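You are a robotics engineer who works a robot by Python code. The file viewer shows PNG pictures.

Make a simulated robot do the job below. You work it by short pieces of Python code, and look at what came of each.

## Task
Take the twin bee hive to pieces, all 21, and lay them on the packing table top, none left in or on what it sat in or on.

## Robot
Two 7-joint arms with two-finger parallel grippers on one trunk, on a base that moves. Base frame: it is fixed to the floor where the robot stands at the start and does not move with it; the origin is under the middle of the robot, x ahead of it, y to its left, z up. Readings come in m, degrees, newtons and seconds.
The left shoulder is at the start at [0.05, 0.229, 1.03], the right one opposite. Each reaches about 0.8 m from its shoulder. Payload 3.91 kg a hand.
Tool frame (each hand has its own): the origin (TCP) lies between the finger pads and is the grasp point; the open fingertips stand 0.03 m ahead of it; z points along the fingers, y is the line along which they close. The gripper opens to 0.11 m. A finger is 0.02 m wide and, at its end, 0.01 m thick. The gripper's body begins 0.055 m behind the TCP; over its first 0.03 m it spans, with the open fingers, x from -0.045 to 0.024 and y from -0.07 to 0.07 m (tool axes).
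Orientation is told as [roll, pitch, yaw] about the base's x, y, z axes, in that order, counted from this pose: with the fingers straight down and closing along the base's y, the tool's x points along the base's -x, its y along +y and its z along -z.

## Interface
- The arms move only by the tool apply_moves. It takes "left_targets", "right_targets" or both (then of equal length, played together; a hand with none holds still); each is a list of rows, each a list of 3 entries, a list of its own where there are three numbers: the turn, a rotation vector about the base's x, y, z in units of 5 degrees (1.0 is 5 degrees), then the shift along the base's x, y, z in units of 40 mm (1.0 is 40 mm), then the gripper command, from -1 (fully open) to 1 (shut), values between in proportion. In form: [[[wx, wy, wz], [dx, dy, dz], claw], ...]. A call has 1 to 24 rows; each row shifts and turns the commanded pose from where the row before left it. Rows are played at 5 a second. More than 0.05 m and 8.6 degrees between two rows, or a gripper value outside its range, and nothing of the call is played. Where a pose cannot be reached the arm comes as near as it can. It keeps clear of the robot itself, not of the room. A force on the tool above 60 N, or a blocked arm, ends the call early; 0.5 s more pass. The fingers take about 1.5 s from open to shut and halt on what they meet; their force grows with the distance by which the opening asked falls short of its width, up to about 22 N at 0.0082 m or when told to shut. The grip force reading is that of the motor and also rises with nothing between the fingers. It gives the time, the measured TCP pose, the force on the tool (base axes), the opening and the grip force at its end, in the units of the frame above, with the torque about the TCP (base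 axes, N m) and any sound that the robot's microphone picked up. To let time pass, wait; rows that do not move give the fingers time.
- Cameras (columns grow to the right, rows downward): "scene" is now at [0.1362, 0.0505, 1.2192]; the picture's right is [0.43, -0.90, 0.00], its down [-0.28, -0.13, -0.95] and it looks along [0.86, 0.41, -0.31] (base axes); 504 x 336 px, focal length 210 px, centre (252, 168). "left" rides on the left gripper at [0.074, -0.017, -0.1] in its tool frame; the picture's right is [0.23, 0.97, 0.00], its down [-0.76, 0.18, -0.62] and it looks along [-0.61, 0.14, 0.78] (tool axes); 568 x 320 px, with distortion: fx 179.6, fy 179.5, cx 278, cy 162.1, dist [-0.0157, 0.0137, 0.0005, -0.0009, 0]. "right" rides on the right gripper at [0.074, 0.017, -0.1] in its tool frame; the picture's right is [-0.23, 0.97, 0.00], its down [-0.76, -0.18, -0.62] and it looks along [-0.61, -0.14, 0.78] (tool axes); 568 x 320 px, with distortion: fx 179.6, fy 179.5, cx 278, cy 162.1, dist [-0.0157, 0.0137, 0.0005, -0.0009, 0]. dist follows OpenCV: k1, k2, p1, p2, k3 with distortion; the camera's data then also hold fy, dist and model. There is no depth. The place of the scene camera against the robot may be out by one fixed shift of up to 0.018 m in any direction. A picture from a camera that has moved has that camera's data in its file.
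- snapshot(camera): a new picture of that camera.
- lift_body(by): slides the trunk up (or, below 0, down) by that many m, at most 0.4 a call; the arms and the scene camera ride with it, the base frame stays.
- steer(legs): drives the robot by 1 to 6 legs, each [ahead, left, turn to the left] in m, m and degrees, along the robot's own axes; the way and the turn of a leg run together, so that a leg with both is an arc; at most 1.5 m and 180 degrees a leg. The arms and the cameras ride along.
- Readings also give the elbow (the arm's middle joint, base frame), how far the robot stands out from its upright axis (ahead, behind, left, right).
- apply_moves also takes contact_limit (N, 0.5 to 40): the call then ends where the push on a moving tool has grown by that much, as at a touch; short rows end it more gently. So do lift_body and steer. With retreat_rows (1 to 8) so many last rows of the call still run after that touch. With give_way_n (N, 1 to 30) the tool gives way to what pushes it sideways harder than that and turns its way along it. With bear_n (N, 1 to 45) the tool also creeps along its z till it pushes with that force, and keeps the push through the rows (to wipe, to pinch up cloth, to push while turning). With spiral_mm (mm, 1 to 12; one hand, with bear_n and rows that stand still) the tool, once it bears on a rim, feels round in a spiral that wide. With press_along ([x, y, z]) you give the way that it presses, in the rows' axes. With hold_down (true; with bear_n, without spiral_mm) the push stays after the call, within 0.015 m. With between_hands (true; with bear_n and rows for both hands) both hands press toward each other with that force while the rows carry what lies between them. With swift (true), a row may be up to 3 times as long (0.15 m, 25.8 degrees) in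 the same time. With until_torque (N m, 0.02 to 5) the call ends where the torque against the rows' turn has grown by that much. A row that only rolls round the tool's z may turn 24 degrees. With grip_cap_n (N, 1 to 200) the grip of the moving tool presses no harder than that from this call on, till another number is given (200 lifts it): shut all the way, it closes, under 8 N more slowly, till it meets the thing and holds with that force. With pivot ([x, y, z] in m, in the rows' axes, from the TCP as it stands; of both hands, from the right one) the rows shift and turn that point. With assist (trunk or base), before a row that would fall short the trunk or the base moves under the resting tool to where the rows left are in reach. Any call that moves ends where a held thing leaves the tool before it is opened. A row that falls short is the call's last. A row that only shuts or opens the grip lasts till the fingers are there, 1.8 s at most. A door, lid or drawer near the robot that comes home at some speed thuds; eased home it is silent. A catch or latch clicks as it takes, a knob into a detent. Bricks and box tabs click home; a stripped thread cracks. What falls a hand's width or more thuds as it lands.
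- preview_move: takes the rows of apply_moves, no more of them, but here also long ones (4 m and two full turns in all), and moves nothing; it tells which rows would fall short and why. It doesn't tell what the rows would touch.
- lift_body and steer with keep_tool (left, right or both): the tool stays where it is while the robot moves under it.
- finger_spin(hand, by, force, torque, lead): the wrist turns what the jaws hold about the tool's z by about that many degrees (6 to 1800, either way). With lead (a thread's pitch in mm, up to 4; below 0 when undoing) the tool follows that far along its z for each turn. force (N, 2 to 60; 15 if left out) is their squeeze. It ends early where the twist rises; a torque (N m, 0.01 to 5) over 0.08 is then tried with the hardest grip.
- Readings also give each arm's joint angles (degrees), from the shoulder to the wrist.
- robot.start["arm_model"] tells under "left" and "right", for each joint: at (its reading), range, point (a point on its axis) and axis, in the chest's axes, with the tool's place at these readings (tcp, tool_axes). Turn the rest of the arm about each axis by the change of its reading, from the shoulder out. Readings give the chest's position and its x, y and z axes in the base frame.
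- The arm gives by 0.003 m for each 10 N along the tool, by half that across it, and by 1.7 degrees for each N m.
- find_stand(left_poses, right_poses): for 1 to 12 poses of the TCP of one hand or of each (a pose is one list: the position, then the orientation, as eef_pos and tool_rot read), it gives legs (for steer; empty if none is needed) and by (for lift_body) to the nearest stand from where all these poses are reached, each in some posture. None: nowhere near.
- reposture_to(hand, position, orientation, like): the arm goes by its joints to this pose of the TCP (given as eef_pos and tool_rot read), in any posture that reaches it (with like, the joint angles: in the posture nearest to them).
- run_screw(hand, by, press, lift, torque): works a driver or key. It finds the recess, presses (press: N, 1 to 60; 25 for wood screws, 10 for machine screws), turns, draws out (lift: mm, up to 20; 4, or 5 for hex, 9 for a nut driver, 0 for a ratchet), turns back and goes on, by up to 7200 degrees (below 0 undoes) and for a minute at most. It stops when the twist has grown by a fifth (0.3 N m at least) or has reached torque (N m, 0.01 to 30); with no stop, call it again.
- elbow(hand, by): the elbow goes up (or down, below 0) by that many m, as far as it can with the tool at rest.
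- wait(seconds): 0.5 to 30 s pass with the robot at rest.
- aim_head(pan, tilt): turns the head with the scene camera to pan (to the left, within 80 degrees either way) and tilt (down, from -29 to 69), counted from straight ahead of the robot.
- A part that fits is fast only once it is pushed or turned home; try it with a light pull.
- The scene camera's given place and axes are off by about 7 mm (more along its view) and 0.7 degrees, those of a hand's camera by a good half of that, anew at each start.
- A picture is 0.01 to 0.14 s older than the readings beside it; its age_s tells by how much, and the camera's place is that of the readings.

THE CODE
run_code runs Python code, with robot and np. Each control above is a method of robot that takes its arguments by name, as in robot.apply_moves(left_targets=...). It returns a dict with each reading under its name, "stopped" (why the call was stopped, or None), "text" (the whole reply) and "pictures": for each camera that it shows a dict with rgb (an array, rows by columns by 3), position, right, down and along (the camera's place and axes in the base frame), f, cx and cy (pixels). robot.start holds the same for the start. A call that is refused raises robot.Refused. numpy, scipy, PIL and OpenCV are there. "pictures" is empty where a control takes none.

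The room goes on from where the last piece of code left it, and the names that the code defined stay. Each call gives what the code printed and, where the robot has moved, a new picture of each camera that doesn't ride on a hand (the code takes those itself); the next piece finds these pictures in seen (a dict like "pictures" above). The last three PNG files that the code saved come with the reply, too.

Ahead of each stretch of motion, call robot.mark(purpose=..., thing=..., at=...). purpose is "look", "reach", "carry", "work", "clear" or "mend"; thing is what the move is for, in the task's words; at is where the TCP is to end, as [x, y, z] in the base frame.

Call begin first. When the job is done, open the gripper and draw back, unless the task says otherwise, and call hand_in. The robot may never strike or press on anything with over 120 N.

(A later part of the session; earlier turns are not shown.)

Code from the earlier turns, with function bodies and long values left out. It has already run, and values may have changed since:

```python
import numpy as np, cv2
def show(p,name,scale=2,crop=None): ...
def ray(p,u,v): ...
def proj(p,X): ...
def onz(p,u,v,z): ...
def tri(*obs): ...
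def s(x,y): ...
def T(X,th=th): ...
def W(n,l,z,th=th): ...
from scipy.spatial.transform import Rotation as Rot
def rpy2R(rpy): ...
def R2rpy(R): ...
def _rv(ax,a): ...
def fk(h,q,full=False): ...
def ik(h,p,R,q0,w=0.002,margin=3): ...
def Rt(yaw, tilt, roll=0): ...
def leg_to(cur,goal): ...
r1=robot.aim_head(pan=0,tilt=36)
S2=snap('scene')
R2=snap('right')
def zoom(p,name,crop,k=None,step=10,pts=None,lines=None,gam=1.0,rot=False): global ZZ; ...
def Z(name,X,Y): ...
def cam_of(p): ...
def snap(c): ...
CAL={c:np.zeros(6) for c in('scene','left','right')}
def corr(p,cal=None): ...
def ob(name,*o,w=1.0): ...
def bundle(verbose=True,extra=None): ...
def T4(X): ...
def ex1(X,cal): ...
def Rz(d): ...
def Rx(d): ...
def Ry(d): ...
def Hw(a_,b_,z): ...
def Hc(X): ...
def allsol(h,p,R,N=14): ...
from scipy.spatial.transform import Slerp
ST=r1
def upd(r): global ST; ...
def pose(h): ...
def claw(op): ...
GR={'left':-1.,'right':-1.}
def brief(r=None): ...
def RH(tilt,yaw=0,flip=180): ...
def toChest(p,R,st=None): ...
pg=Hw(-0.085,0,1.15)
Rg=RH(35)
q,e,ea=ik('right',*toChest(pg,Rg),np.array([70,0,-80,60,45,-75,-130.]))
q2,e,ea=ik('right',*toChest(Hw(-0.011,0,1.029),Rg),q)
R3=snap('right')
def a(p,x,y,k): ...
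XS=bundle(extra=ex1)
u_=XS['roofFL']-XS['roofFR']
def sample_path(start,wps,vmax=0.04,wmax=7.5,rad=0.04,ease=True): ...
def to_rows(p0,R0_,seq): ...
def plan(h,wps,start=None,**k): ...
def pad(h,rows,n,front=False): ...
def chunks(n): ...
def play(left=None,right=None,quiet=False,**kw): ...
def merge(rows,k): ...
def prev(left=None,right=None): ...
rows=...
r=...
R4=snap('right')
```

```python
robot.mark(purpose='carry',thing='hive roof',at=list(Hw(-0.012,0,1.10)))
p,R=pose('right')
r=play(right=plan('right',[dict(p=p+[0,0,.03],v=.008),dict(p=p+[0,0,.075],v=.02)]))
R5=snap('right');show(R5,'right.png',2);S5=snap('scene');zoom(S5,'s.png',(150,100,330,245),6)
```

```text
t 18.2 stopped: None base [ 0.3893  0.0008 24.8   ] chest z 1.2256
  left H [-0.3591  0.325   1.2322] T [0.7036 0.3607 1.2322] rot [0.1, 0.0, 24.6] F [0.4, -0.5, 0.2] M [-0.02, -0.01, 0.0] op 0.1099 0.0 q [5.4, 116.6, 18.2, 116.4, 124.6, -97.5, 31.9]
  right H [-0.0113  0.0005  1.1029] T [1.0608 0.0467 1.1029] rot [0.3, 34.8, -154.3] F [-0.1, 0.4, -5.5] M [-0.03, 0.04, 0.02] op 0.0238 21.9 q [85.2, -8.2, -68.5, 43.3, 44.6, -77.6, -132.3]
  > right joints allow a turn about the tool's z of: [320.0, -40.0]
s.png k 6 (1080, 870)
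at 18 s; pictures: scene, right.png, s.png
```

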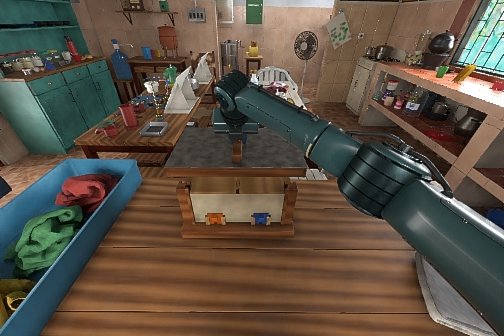

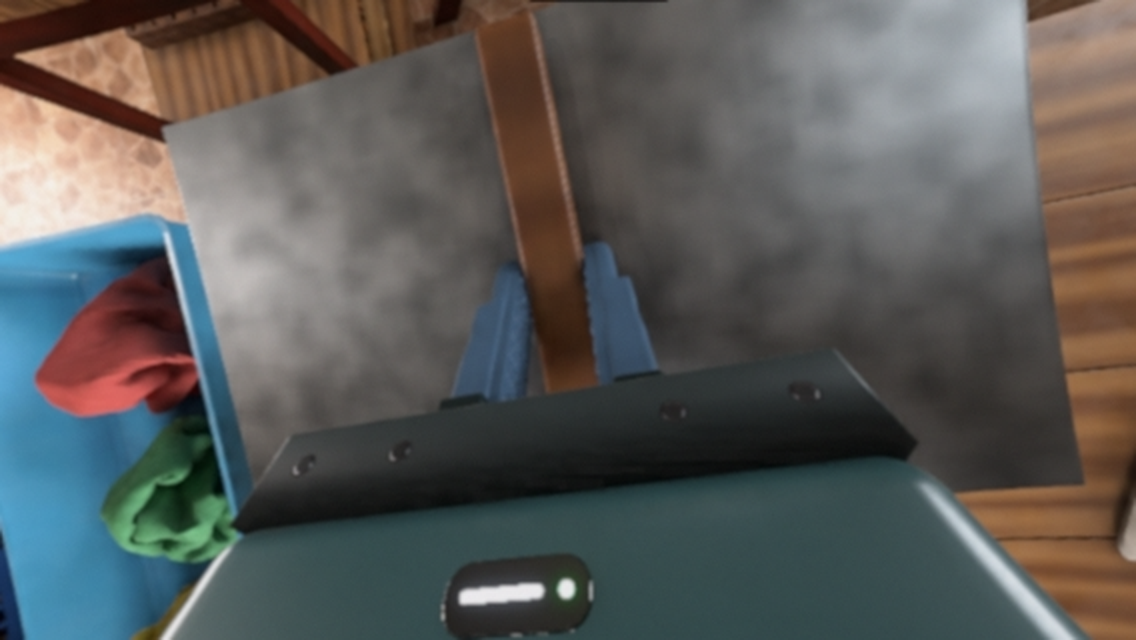

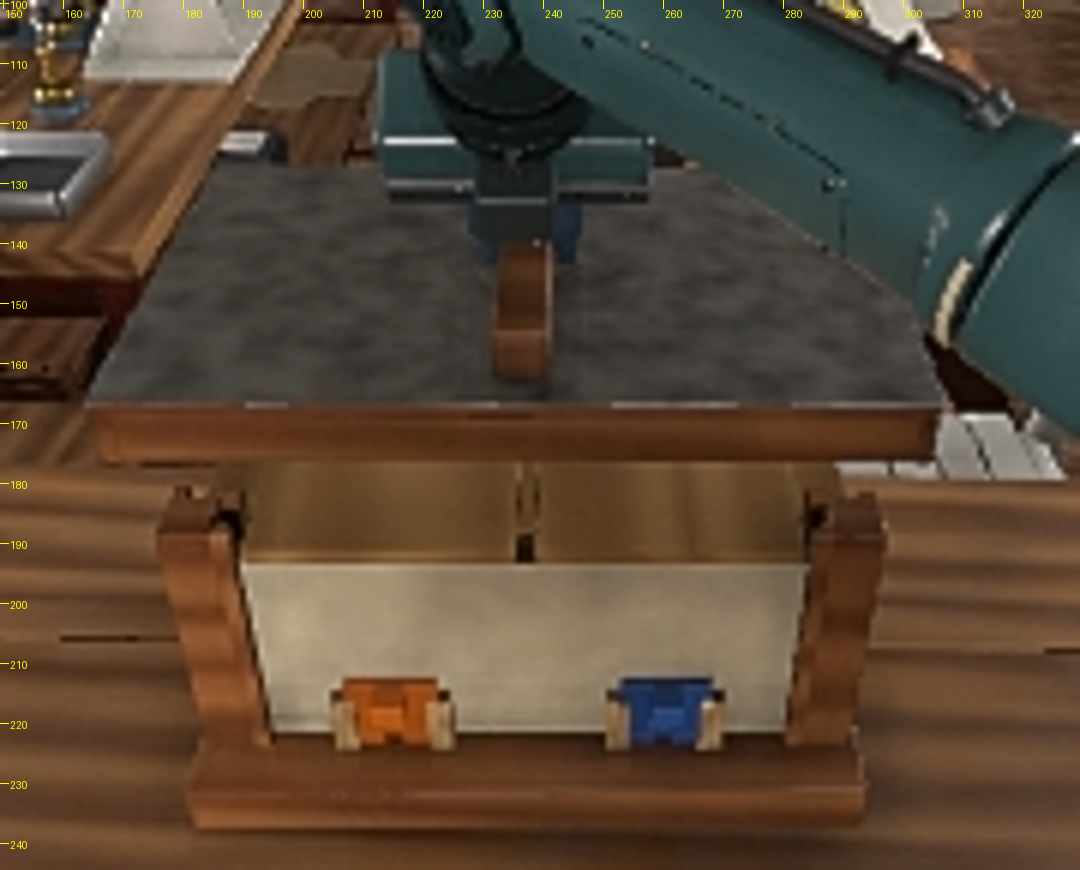

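```python
def Tw(n,l,z): return np.array(W(n,l,z))
def stT(o):
    lg=o['legs']
    if lg is None:return None
    x,y,hd=ST['robot x, y, heading']
    for d in lg:
        a_=np.radians(hd);x+=d[0]*np.cos(a_)-d[1]*np.sin(a_);y+=d[0]*np.sin(a_)+d[1]*np.cos(a_);hd+=d[2]
    return T4([x,y,hd-24.3]),o['by']
Rroof=Rz(24.3-90)@Rt(180,35)
for n in (1.03,1.05,1.07,1.09,1.11,1.13,1.15):
    print(n,stT(robot.find_stand(right_poses=[[*map(float,Tw(n,-0.668,0.87)),*map(float,R2rpy(Rroof))]])))
Sc=corr(S5);Rc=corr(R2)
print('cloth',tri(a(corr(S2),1258,745,3),a(Rc,303,243,2)),[T4(onz(*a(Rc,x,y,2),z)) for x,y,z in [(303,243,.835),(312,232,.81),(280,118,.81),(103,85,.82),(85,95,.835),(100,140,.835),(165,230,.835)]])
print('table',[T4(onz(*a(Rc,x,y,2),.808)) for x,y in [(293,388),(170,272),(0,143)]])
def fakeST(n,l,hd,z=None):
    return {'chest position':list(Tw(n,l,z or ST['chest position'][2])),'chest axes':Rz(24.3+hd).T.tolist()}
for st in [(0.39,-.25,15),(0.39,-.3,15),(0.39,-.25,20),(0.385,-.3,25)]:
    print(st,ik('right',*toChest(Tw(1.052,-0.668,.87),Rroof,fakeST(*st)),np.array(ST['right_joint angles'])))
```

```text
1.03 (array([ 0.3919, -0.2992, 15.5   ]), -0.2)
1.05 (array([ 0.3919, -0.2992, 15.5   ]), -0.2)
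1.07 (array([ 0.3932, -0.4492, 90.5   ]), -0.3)
1.09 (array([ 0.3939, -0.5242, 90.5   ]), -0.3)
1.11 (array([ 0.3939, -0.5242, 90.5   ]), -0.3)
1.13 (array([ 0.3939, -0.5242, 90.5   ]), -0.3)
1.15 (array([ 0.3939, -0.5242, 90.5   ]), -0.3)
cloth (array([ 1.0356, -0.0948,  0.8202]), [0.0003, 0.0003]) [array([ 0.9006, -0.5004,  0.835 ]), array([ 0.8929, -0.4921,  0.81  ]), array([ 0.7259, -0.4231,  0.81  ]), array([ 0.6447, -0.6177,  0.82  ]), array([ 0.6515, -0.6358,  0.835 ]), array([ 0.6976, -0.6732,  0.835 ]), array([ 0.8278, -0.7098,  0.835 ])]
table [array([ 1.2471, -0.8059,  0.808 ]), array([ 0.9042, -0.8093,  0.808 ]), array([ 0.6747, -0.8414,  0.808 ])]
(0.39, -0.25, 15) (array([ 61.64220524,  38.05870059, -65.51399032,  31.46871229,  37.85198865, -80.67563296, -76.19896139]), np.float64(3.8734693085758837e-07), np.float64(0.00011925317477058993))
(0.39, -0.3, 15) (array([ 61.12604608,  35.61122791, -65.03537163,  36.66151564,  36.3074773 , -85.8160624 , -70.94833155]), np.float64(3.8275175948911027e-07), np.float64(0.00011681358044185935))
(0.39, -0.25, 20) (array([ 56.1950829 ,  48.6870922 , -63.1472948 ,  42.24076786,  40.40034462, -83.02884891, -72.5337298 ]), np.float64(4.4315888877283376e-07), np.float64(0.00013095860102737793))
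(0.385, -0.3, 25) (array([ 54.04438751,  54.48382014, -65.80786782,  51.67855733,  44.99829921, -86.80742054, -64.36979571]), np.float64(2.0208823113751283e-06), np.float64(0.00035567966592405024))
at 18 s; pictures: scene
```

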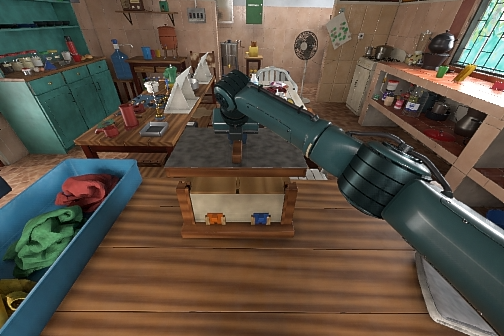

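```python
goalst=(0.392,-0.28,18)
pc,Rc_=toChest(Tw(1.07,-0.668,0.99),Rroof,fakeST(*goalst))
print(ik('right',*toChest(Tw(1.07,-0.668,0.865),Rroof,fakeST(*goalst)),np.array(ST['right_joint angles'])))
C=np.array(ST['chest axes']).T
pe=C@pc+np.array(ST['chest position']);Re=C@Rc_;print(T4(pe))
p,R=pose('right')
sl=Slerp([0,1],Rot.from_matrix([R,Re]))
rows=plan('right',[dict(p=Tw(1.02,-0.33,1.10),R=sl(.5).as_matrix(),r=.12),dict(p=pe,R=Re)],vmax=.035,wmax=6)
o=prev(right=rows)
if 'every row is in reach' in o['text']:
    robot.mark(purpose='carry',thing='hive roof',at=list(Tw(1.07,-0.668,0.87)))
    r=play(right=rows)
    R6=snap('right');show(R6,'right.png',2);S6=snap('scene');zoom(S6,'s6.png',(165,138,310,243),9);L6=snap('left');zoom(L6,'l6.png',(10,95,230,205),6)
```

```text
(array([ 61.76626309,  37.14784361, -65.6778556 ,  28.5906417 ,  38.38751162, -80.58127647, -74.83539766]), np.float64(3.999946438960708e-07), np.float64(0.00012383164511846914))
[ 0.9164 -0.5795  0.9896]
21 rows: every row is in reach
t 23.1 stopped: None base [ 0.3893  0.0008 24.8   ] chest z 1.2271
  left H [-0.3599  0.3249  1.232 ] T [0.7028 0.3606 1.232 ] rot [0.1, 0.0, 24.6] F [0.3, -0.4, 0.2] M [0.01, -0.02, -0.04] op 0.1099 0.0 q [5.4, 116.5, 18.1, 116.6, 124.5, -97.4, 32.0]
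  right H [-0.1744 -0.6215  0.9886] T [ 0.9163 -0.5798  0.9886] rot [-0.2, 35.4, 96.8] F [-0.6, -0.1, -5.2] M [0.08, -0.03, 0.02] op 0.0238 21.9 q [67.0, 48.0, -59.5, 50.7, 35.8, -99.2, -76.7]
  > right joints allow a turn about the tool's z of: [270.0, -100.0]
s6.png k 9 (1305, 945)
l6.png k 6 (1320, 660)
at 23 s; pictures: scene, right.png, s6.png, l6.png
```

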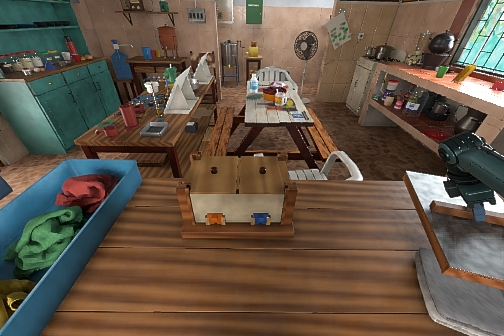

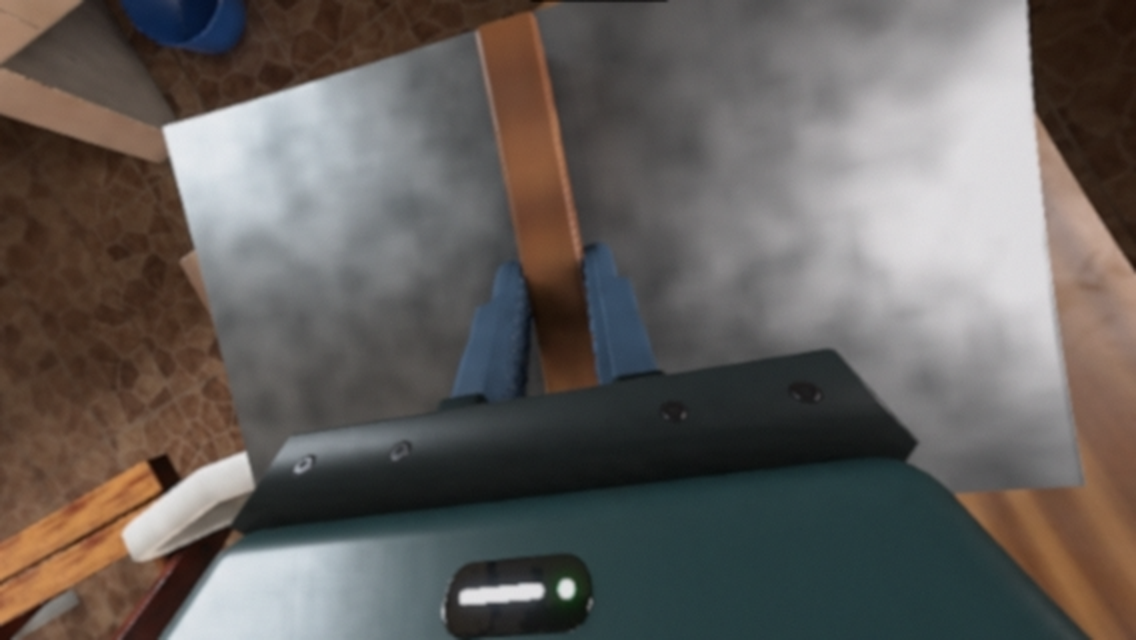

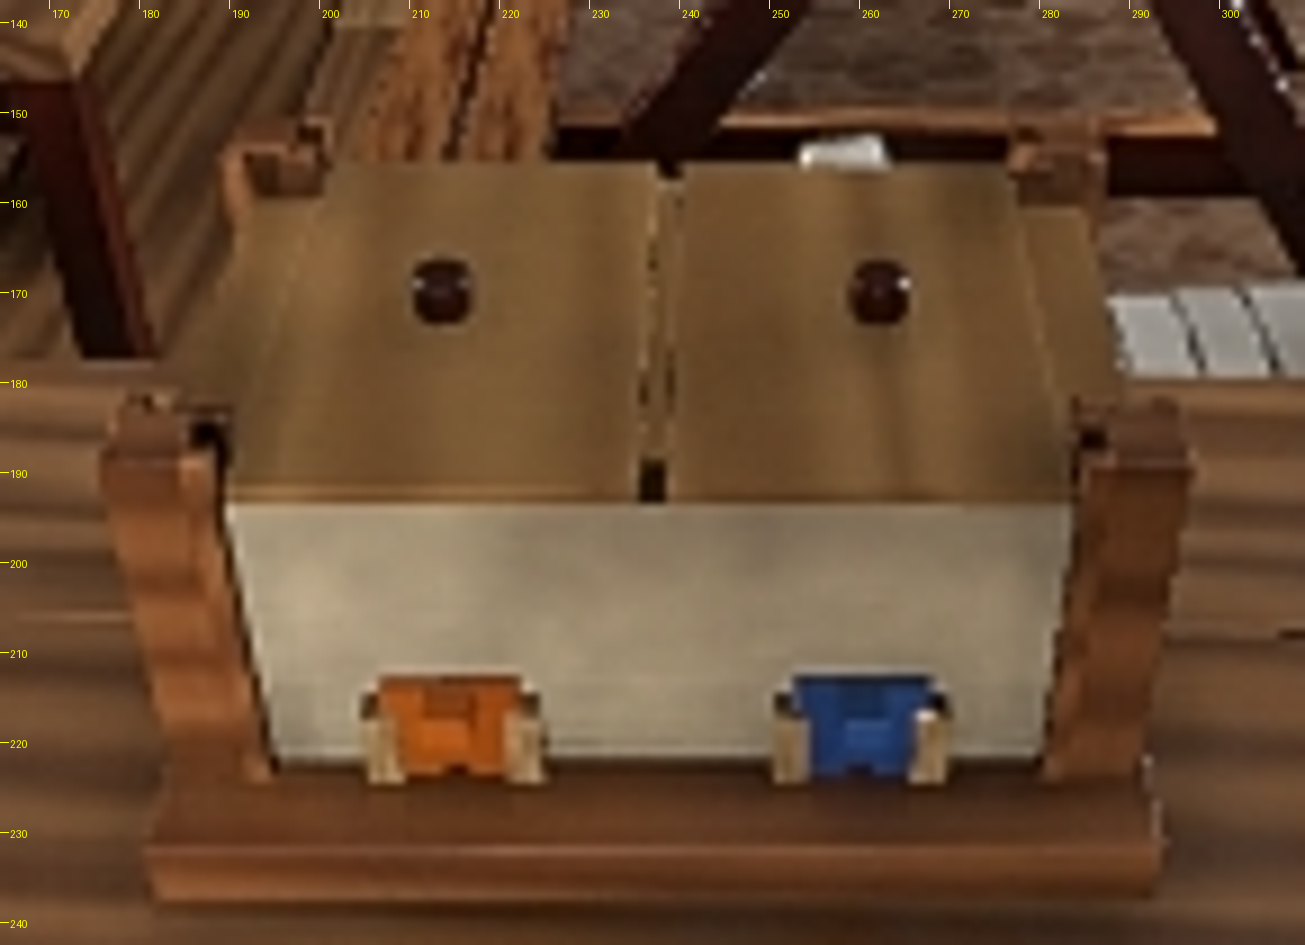

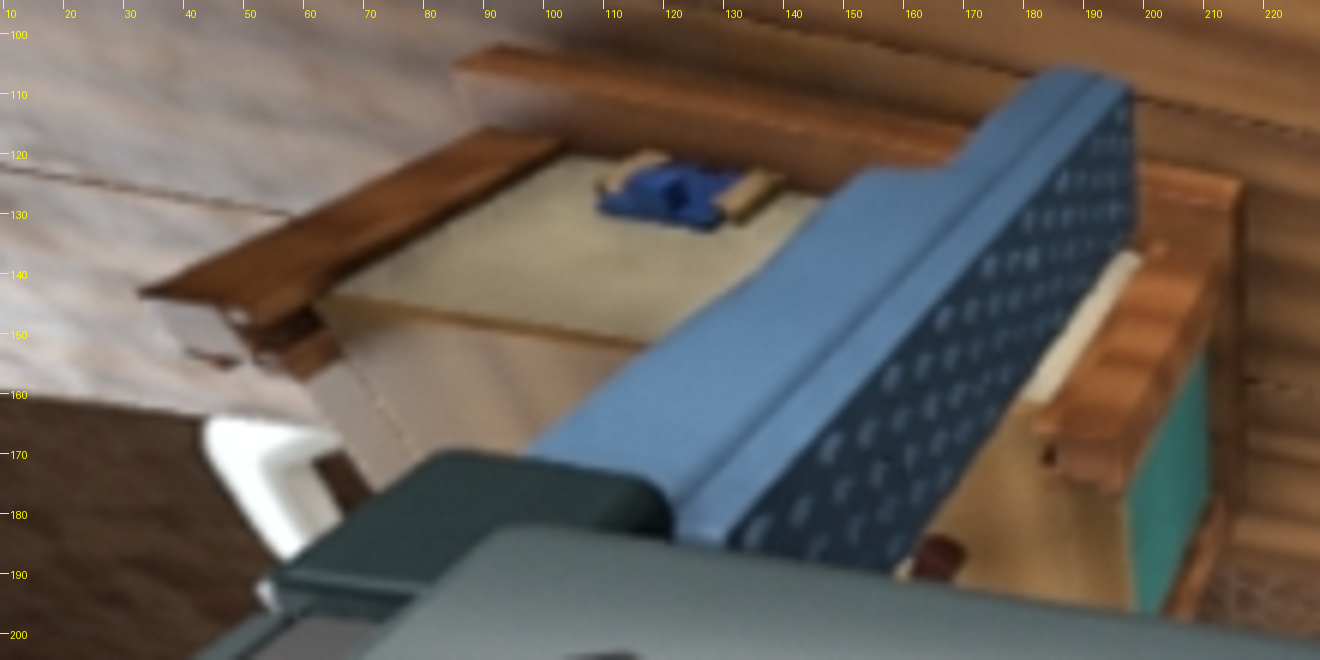

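```python
def drive(n,l,hd,**k):
    g=Tw(n,l,0);lg=leg_to(ST['robot x, y, heading'],[g[0],g[1],24.3+hd]);print('leg',np.round(lg,3))
    r=upd(robot.steer(legs=[lg],**k));brief();return r
robot.mark(purpose='carry',thing='hive roof',at=list(Tw(1.07,-0.668,0.87)))
r=drive(*goalst)
R7=snap('right');show(R7,'right.png',2);S7=snap('scene');show(S7,'scene.png',3);L7=snap('left');show(L7,'left.png',2)
```

```text
leg [-0.043 -0.279 17.5  ]
t 26.4 stopped: None base [ 0.3916 -0.2842 42.    ] chest z 1.2265
  left H [-0.4875  0.1261  1.2329] T [0.5812 0.1582 1.2329] rot [0.1, 0.1, 41.9] F [0.6, -1.0, 0.2] M [0.02, 0.01, -0.02] op 0.1099 0.0 q [5.4, 116.5, 18.1, 116.6, 124.5, -97.4, 32.0]
  right H [-0.0282 -0.7212  0.9886] T [ 1.0654 -0.6751  0.9886] rot [-0.3, 35.4, 114.4] F [-0.4, 0.2, -5.8] M [0.07, 0.04, 0.0] op 0.0238 21.9 q [67.1, 47.9, -59.5, 50.4, 35.7, -99.2, -76.9]
at 26 s; pictures: scene, right.png, scene.png, left.png
```

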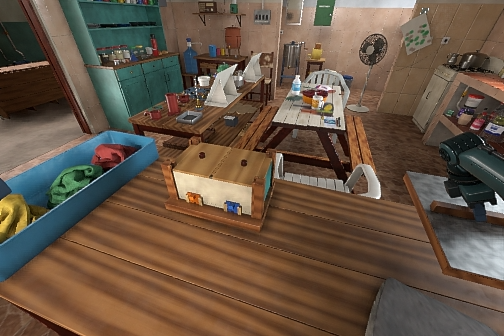

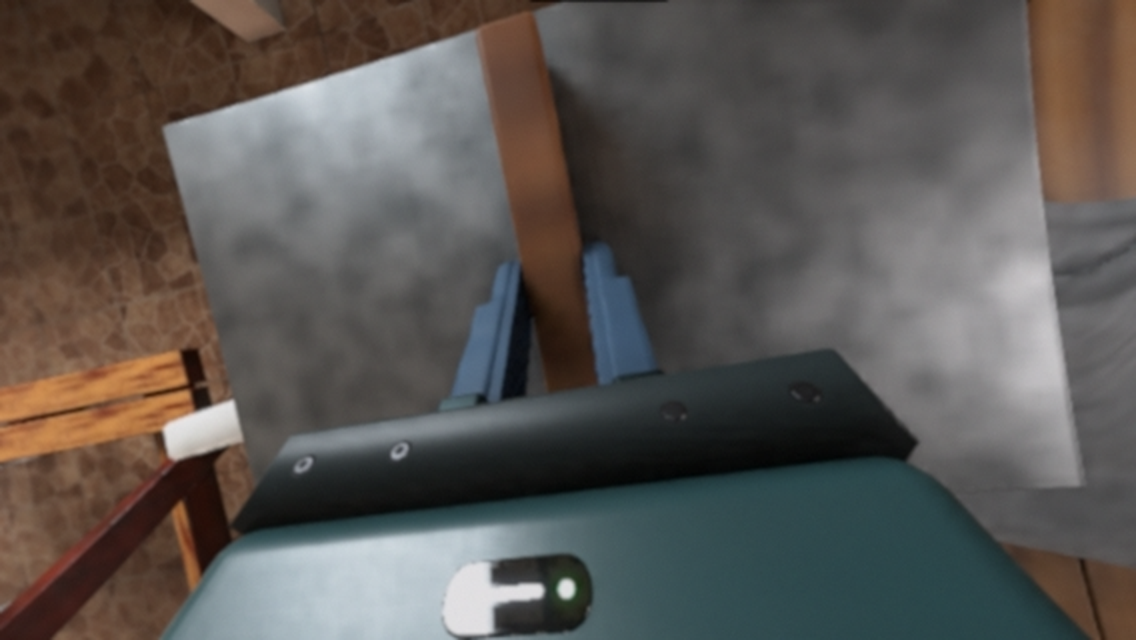

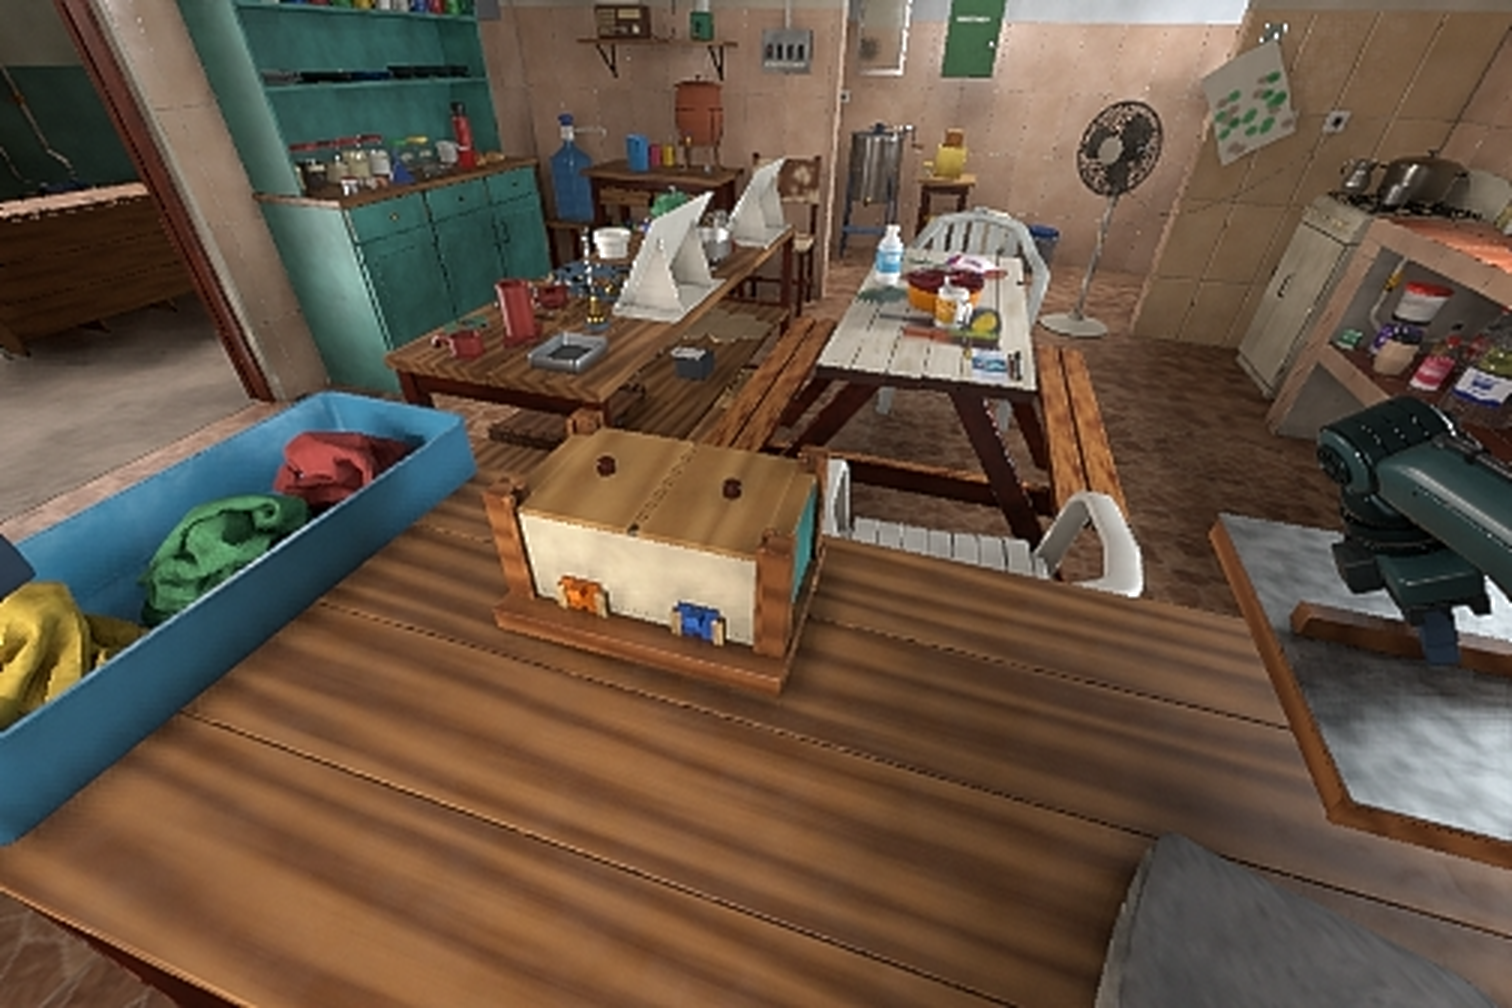

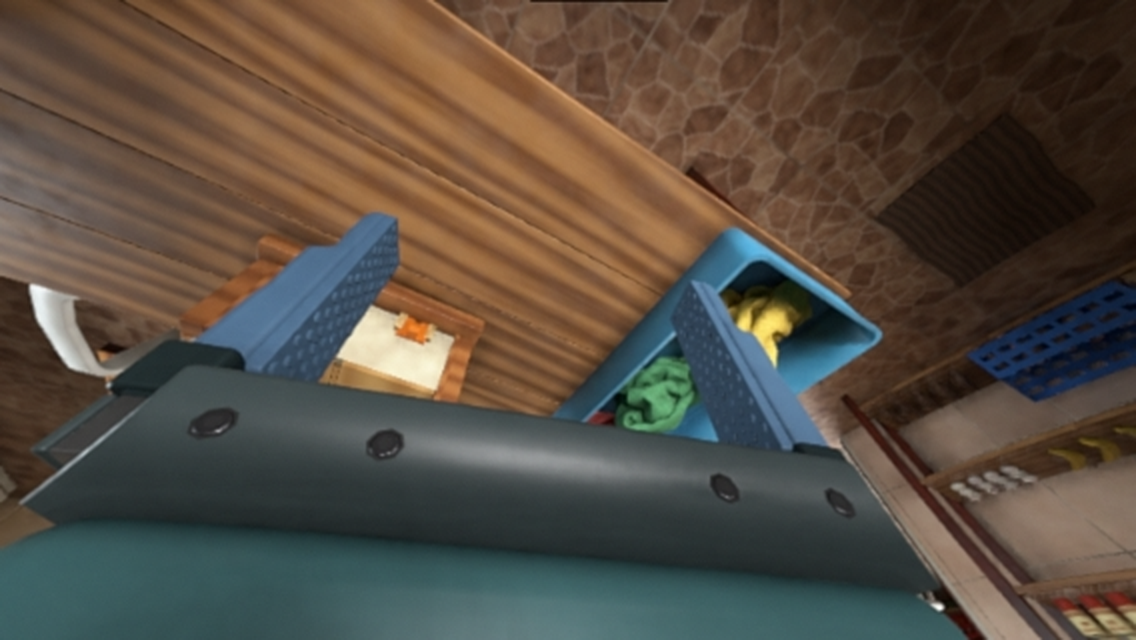

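```python
S7c=corr(S7)
print('cloth edge',[T4(onz(*a(S7c,x,y,3),z)) for x,y,z in [(1158,838,.83),(1185,838,.83),(1230,865,.83),(1350,910,.83),(1480,995,.83)]])
print('cloth corner tri',T4(tri(a(corr(S2),1258,745,3),a(corr(R2),303,243,2),a(S7c,1158,838,3))[0]))
print('back edge',[T4(onz(*a(S7c,x,y,3),.808)) for x,y in [(830,540),(1050,582),(1240,618)]])
print('front edge',[T4(onz(*a(S7c,x,y,3),.808)) for x,y in [(0,872),(220,1003)]],[T4(onz(*a(corr(L7),x,y,2),.808)) for x,y in [(440,3),(700,183),(852,294)]])
print('basket foot',[T4(onz(*a(S7c,x,y,3),.808)) for x,y in [(10,845),(180,715),(470,490)]])
print('basket rim BR',T4(tri(a(S7c,462,417,3),a(corr(S2),407,484,3))[0]))
print('roof bottom corner',T4(tri(a(S7c,1330,822,3),a(corr(R7),1085,484,2))[0]))
zoom(S7,'s7.png',(155,128,290,238),9)
```

```text
cloth edge [array([ 0.8894, -0.495 ,  0.83  ]), array([ 0.897 , -0.5176,  0.83  ]), array([ 0.8839, -0.5491,  0.83  ]), array([ 0.8753, -0.6322,  0.83  ]), array([ 0.8386, -0.6999,  0.83  ])]
cloth corner tri [ 0.8977 -0.5014  0.8285]
back edge [array([ 1.2283, -0.1277,  0.808 ]), array([ 1.2385, -0.4285,  0.808 ]), array([ 1.2468, -0.6561,  0.808 ])]
front edge [array([0.5579, 0.4357, 0.808 ]), array([0.5494, 0.1754, 0.808 ])] [array([0.5566, 0.0002, 0.808 ]), array([0.5507, 0.3805, 0.808 ]), array([0.5518, 0.7481, 0.808 ])]
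basket foot [array([0.575 , 0.4547, 0.808 ]), array([0.7168, 0.4501, 0.808 ]), array([1.1621, 0.4419, 0.808 ])]
basket rim BR [1.2143 0.4693 0.9062]
roof bottom corner [ 0.8677 -0.5642  0.9392]
s7.png k 9 (1215, 990)
at 26 s; pictures: s7.png
```

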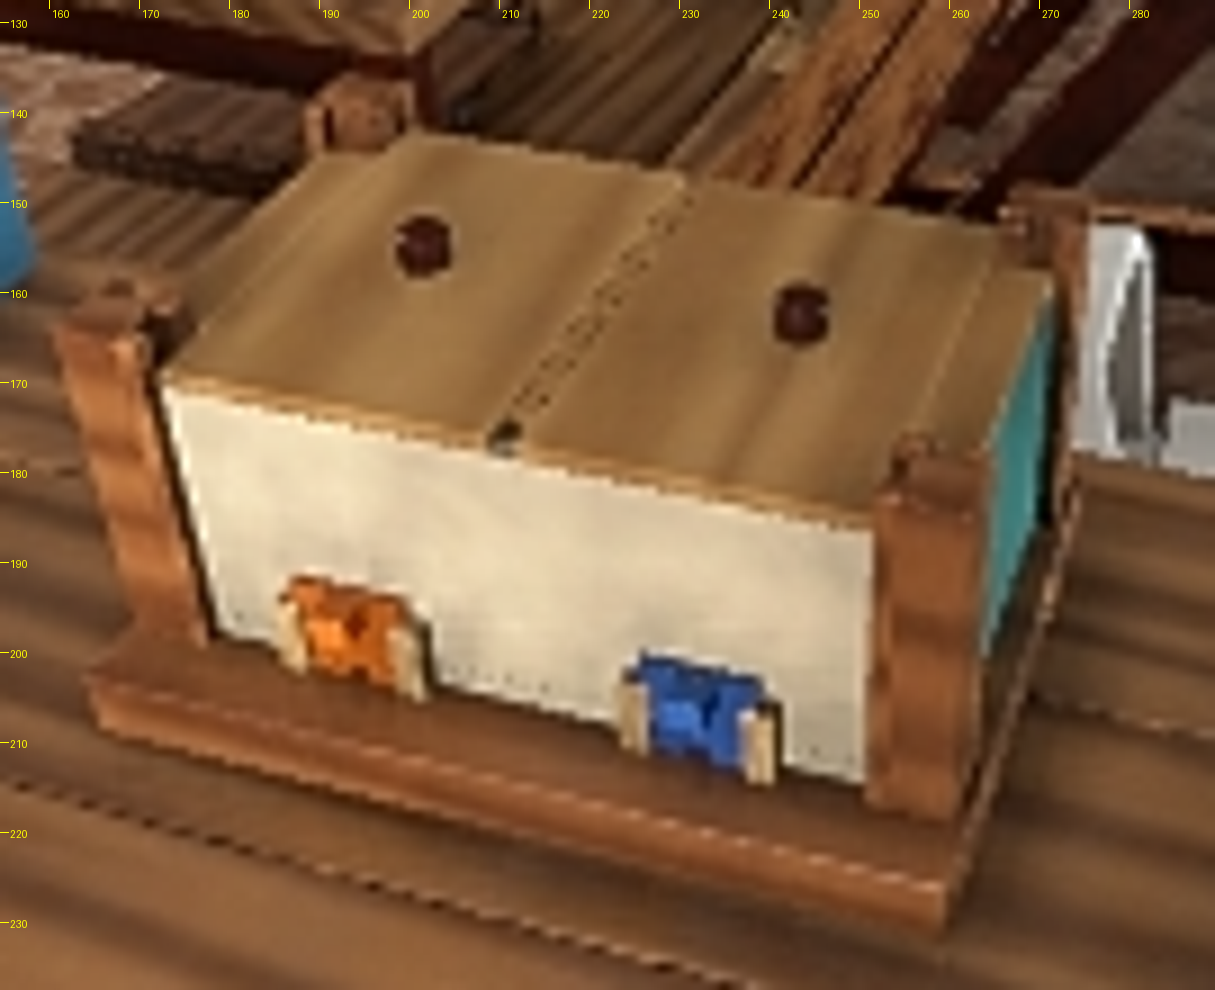

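```python
tgt=Tw(1.073,-0.673,0.884)
rows=plan('right',[dict(p=tgt+[0,0,.05],R=Rz(24.3-90)@Rt(180,34.8),v=.025),dict(p=tgt,v=.02)])
o=prev(right=rows+[[[0,0,0],[0,0,-.7],1]])
if 'every row is in reach' in o['text']:
    r=play(right=rows)
    r=play(right=[[[0,0,0],[0,0,-.1],1]]*7,contact_limit=4)
    R8=snap('right');show(R8,'right.png',2)
```

```text
7 rows: every row is in reach
t 29.0 stopped: None base [ 0.3916 -0.2843 42.    ] chest z 1.2265
  left H [-0.4876  0.1262  1.2329] T [0.581  0.1582 1.2329] rot [0.0, 0.1, 41.9] F [0.5, 0.5, 0.3] M [0.02, 0.02, -0.01] op 0.1099 0.1 q [5.4, 116.5, 18.1, 116.6, 124.5, -97.4, 32.0]
  right H [-0.0228 -0.7183  0.8844] T [ 1.0707 -0.6721  0.8844] rot [-0.1, 34.8, 114.1] F [-0.4, -0.6, -5.7] M [0.1, 0.05, -0.02] op 0.0238 22.3 q [62.1, 37.3, -59.9, 29.9, 33.6, -83.3, -76.9]
  > right joints allow a turn about the tool's z of: [260.0, -90.0]
STOPPED stopped in row 7 (right hand): the force on the tool changed by as much as was asked; the commanded pose now lies on the row's line, as far along as the tool got
t 30.8 stopped: stopped in row 7 (right hand): the force on the tool changed by as much as was asked; the commanded pose now lies on the row's line, as far along as the tool got base [ 0.3916 -0.2843 42.    ] chest z 1.2265
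  left H [-0.4879  0.1263  1.2327] T [0.5807 0.1584 1.2327] rot [0.0, 0.1, 41.9] F [0.1, 0.6, 0.6] M [0.0, 0.03, 0.0] op 0.1099 0.1 q [5.4, 116.5, 18.1, 116.6, 124.5, -97.4, 32.0]
  right H [-0.0217 -0.7199  0.8684] T [ 1.0718 -0.6737  0.8684] rot [0.0, 34.8, 114.2] F [-0.3, 0.4, -5.3] M [0.03, -0.13, 0.06] op 0.0238 21.5 q [62.1, 34.3, -59.8, 23.8, 33.0, -79.6, -77.8]
  > right joints allow a turn about the tool's z of: [250.0, -90.0]
  > stopped in row 7 (right hand): the force on the tool changed by as much as was asked; the commanded pose now lies on the row's line, as far along as the tool got
at 31 s; pictures: scene, right.png
```

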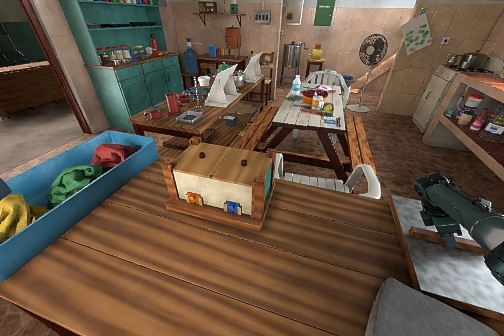

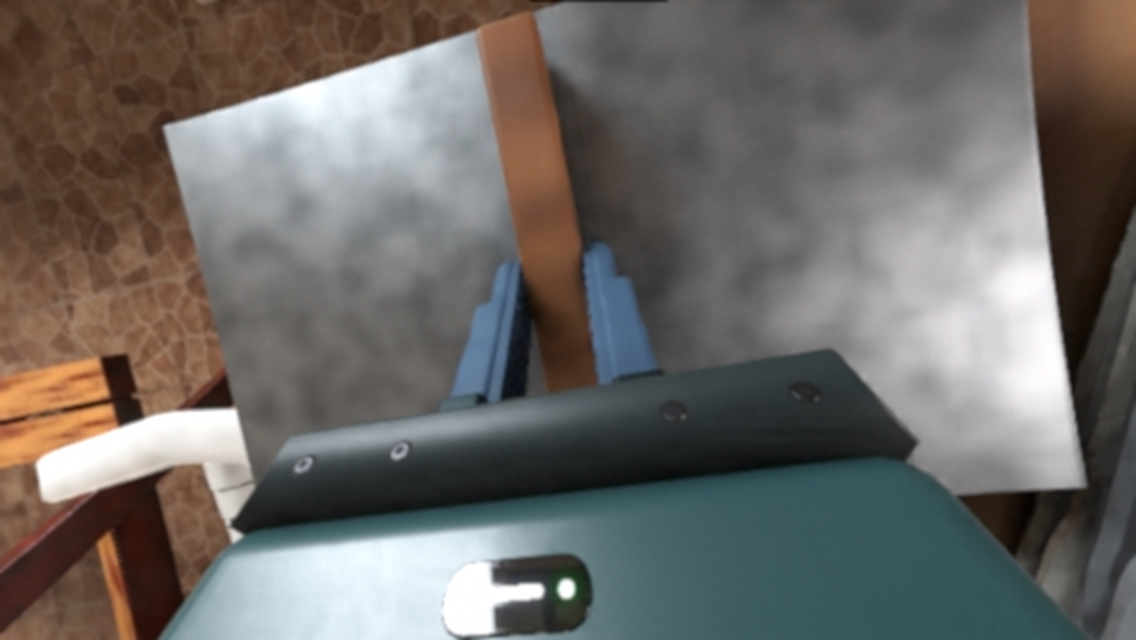

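```python
print('cloth foot',[T4(onz(*a(corr(R8),x,y,2),.808)) for x,y in [(1035,505),(1095,340),(1130,225)]],'roof corner',T4(onz(*a(corr(R8),1085,488,2),.835)))
ob('baseFLb',Z('s7.png',100,728));ob('baseFRb',Z('s7.png',943,935));ob('baseFRt',Z('s7.png',946,890));ob('baseFLt',Z('s7.png',84,678))
ob('panelBL',Z('s7.png',218,631));ob('orTL',Z('s7.png',287,578));ob('blueTR',Z('s7.png',760,682))
ob('knobL',Z('s6.png',442,292),Z('s7.png',424,246),Z('l6.png',938,558))
ob('knobR',Z('s6.png',880,292),Z('s7.png',802,315))
ob('postFL_FL',Z('s6.png',98,455),Z('s7.png',53,322),Z('l6.png',1122,458))
ob('postFR_FR',Z('s6.png',1195,463),Z('s7.png',976,510),Z('l6.png',138,293))
ob('postFR_FL',Z('s6.png',1090,463),Z('s7.png',878,497),Z('l6.png',250,308))
ob('postFR_FLb',Z('s6.png',1043,781),Z('s7.png',865,802),Z('l6.png',560,140))
ob('postFR_FRb',Z('s6.png',1137,781),Z('s7.png',948,820),Z('l6.png',487,127))
ob('wallTopMid',Z('s6.png',652,503),Z('s7.png',503,457))
ob('covBackMid',Z('s6.png',668,160),Z('s7.png',692,172))
ob('covR_earB',Z('s6.png',1087,207),Z('s7.png',1055,272))
ob('covL_earB',Z('s6.png',245,197),Z('s7.png',318,153))
ob('postBR_BR',Z('s6.png',1098,120),Z('s7.png',1092,185),w=.5)
XS=bundle(extra=ex1,verbose=False)
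print({c:(np.degrees(v[:3]).round(2),(v[3:]*1e3).round(1)) for c,v in CAL.items()})
for n in XS:print(n,Hc(XS[n]))
```

```text
cloth foot [array([ 0.8798, -0.5435,  0.808 ]), array([ 0.8508, -0.6152,  0.808 ]), array([ 0.8363, -0.6614,  0.808 ])] roof corner [ 0.8896 -0.568   0.835 ]
{'scene': (array([ 0.44,  0.32, -1.  ]), array([-1.9,  3.5, -6.6])), 'left': (array([-0.  ,  0.09,  0.02]), array([-0.2,  0.4,  5.3])), 'right': (array([ 0.03, -0.05,  0.28]), array([ 0.5,  2.4, -2.8]))}
roofFL [-0.1164  0.1818  0.9949]
roofFR [-0.1159 -0.1825  0.9949]
roofBR [ 0.1173 -0.1823  0.995 ]
roofBL [0.1167 0.1822 0.9949]
hFL [-0.1003  0.0105  1.0192]
hFR [-0.1004 -0.0122  1.0195]
hBL [0.0985 0.011  1.0192]
baseFLb [-0.1356  0.1764  0.8091]
baseFRb [-0.1351 -0.1785  0.8091]
baseFLt [-0.1356  0.1763  0.8343]
baseFRt [-0.1349 -0.1772  0.8343]
panelBL [-0.0996  0.1374  0.838 ]
panelBR [-0.0993 -0.1389  0.838 ]
blueTR [-0.0991 -0.0974  0.8813]
blueTL [-0.0981 -0.0486  0.8813]
orTL [-0.0994  0.0951  0.8813]
orTR [-0.0999  0.048   0.8814]
tableBR [ 0.149  -0.8568  0.8091]
tableFR [-0.536  -0.841   0.8091]
knobL [-0.0023  0.0774  0.9775]
knobR [ 0.0024 -0.0801  0.9745]
postFL_FL [-0.1014  0.1718  0.9884]
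postFR_FR [-0.1048 -0.174   0.9863]
postFR_FL [-0.1054 -0.1411  0.9859]
postFR_FLb [-0.1083 -0.1396  0.8398]
postFR_FRb [-0.1071 -0.1722  0.8384]
wallTopMid [-0.0963 -0.0008  0.9611]
covBackMid [0.095  0.0003 0.9725]
covR_earB [ 0.0656 -0.1656  0.9711]
covL_earB [0.0669 0.1643 0.9705]
postBR_BR [ 0.0975 -0.1723  0.9933]
at 31 s; pictures: none, as the robot has not moved
```

```python
ZT=0.809
home=(0.408,0.0,0.5)
FS=fakeST(*home,z=1.125)
def rel_now(p,R,fs):
    pc,Rc=toChest(p,R,fs);C=np.array(ST['chest axes']).T;return C@pc+np.array(ST['chest position']),C@Rc
pL,RL=rel_now(Hw(-0.07,0.08,1.095),RH(35),FS)
pR,RR=rel_now(Hw(-0.09,-0.19,1.11),RH(35),FS)
print(T4(pL),T4(pR))
p,R=pose('right')
sl=Slerp([0,1],Rot.from_matrix([R,RR]))
rowsR=[[[0,0,0],[0,0,0],claw(.06)]]
GRs=dict(GR);GR['right']=claw(.06)
rR=plan('right',[dict(p=p+[0,0,.06]-.02*R[:,2],v=.025),dict(p=Tw(.98,-.48,1.12),R=sl(.4).as_matrix(),r=.1),dict(p=pR,R=RR,c=claw(.05))],wmax=6.5)
GR.update(GRs)
p,R=pose('left');hd=ST['robot x, y, heading'][2]
rL=plan('left',[dict(p=(p+pL)/2+[0,0,.0],R=Rz(hd)@Ry(-17)@rpy2R([0,0,-90]),r=.1),dict(p=pL,R=RL,c=claw(.05))],wmax=8.2)
o=prev(left=rL,right=rR);print(len(rL),len(rR))
```

```text
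[0.9182 0.0125 1.1963] [ 0.9865 -0.2494  1.2112]
24 rows: left hand would fall short: row 22, 23, 24 (row 22: joint 1, 2 at its end (1 is at the shoulder); short by 0.01 m and 4.0 degrees; another posture of the arm reaches the last pose; with assist the robot looks for a place from which the rows are in reach)
24 21
at 31 s; pictures: scene
```

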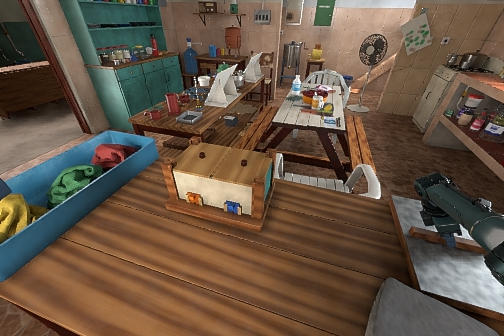

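```python
robot.mark(purpose='clear',thing='hive roof',at=list(pR))
r=play(right=rowsR,quiet=True)
r=play(right=rR)
robot.mark(purpose='reach',thing='left cover board',at=list(Hw(-0.012,0.078,0.995)))
r=drive(*home)
r=upd(robot.lift_body(by=1.125-ST['chest position'][2]));brief()
S9=snap('scene');R9=snap('right');show(S9,'scene.png',3);show(R9,'right.png',2.5)
```

```text
t 37.2 stopped: None base [ 0.3917 -0.2844 42.    ] chest z 1.2236
  left H [-0.4892  0.1256  1.2314] T [0.5794 0.1576 1.2314] rot [0.0, 0.1, 41.9] F [-0.6, -0.7, -1.0] M [-0.01, -0.02, 0.01] op 0.1099 0.1 q [5.4, 116.8, 18.3, 116.3, 124.8, -97.6, 31.8]
  right H [-0.0953 -0.2918  1.2108] T [ 0.9856 -0.2479  1.2108] rot [0.2, 34.8, -136.9] F [-0.2, 1.1, 0.0] M [-0.03, 0.0, -0.01] op 0.0505 0.0 q [95.2, 33.4, -71.2, 92.6, 65.9, -92.1, -126.3]
  > right joints allow a turn about the tool's z of: [320.0, -50.0]
leg [  0.061   0.279 -17.2  ]
t 40.3 stopped: None base [ 0.4052 -0.0021 24.9   ] chest z 1.2234
  left H [-0.3425  0.3262  1.2327] T [0.7202 0.3625 1.2327] rot [0.1, 0.0, 24.6] F [-0.1, 0.5, 0.1] M [-0.02, -0.02, -0.03] op 0.1099 0.0 q [5.4, 116.8, 18.3, 116.2, 124.8, -97.7, 31.8]
  right H [-0.0937 -0.1899  1.2109] T [ 0.9841 -0.146   1.2109] rot [0.2, 34.8, -154.4] F [-1.8, 0.4, 0.4] M [0.02, 0.01, 0.02] op 0.0505 0.2 q [95.2, 33.5, -71.2, 92.6, 65.9, -92.1, -126.3]
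t 42.1 stopped: None base [ 0.4053 -0.0019 24.9   ] chest z 1.1258
  left H [-0.3416  0.3275  1.134 ] T [0.721  0.3638 1.134 ] rot [0.1, 0.0, 24.6] F [0.4, -0.8, 0.0] M [-0.01, -0.01, 0.0] op 0.1099 0.0 q [5.5, 116.8, 18.2, 116.3, 124.7, -97.6, 31.8]
  right H [-0.0924 -0.1893  1.1138] T [ 0.9854 -0.1454  1.1138] rot [0.2, 34.8, -154.4] F [-0.4, -0.1, -0.2] M [0.0, -0.01, -0.01] op 0.0505 0.1 q [95.2, 33.5, -71.3, 92.7, 66.0, -92.0, -126.2]
at 42 s; pictures: scene, scene.png, right.png
```

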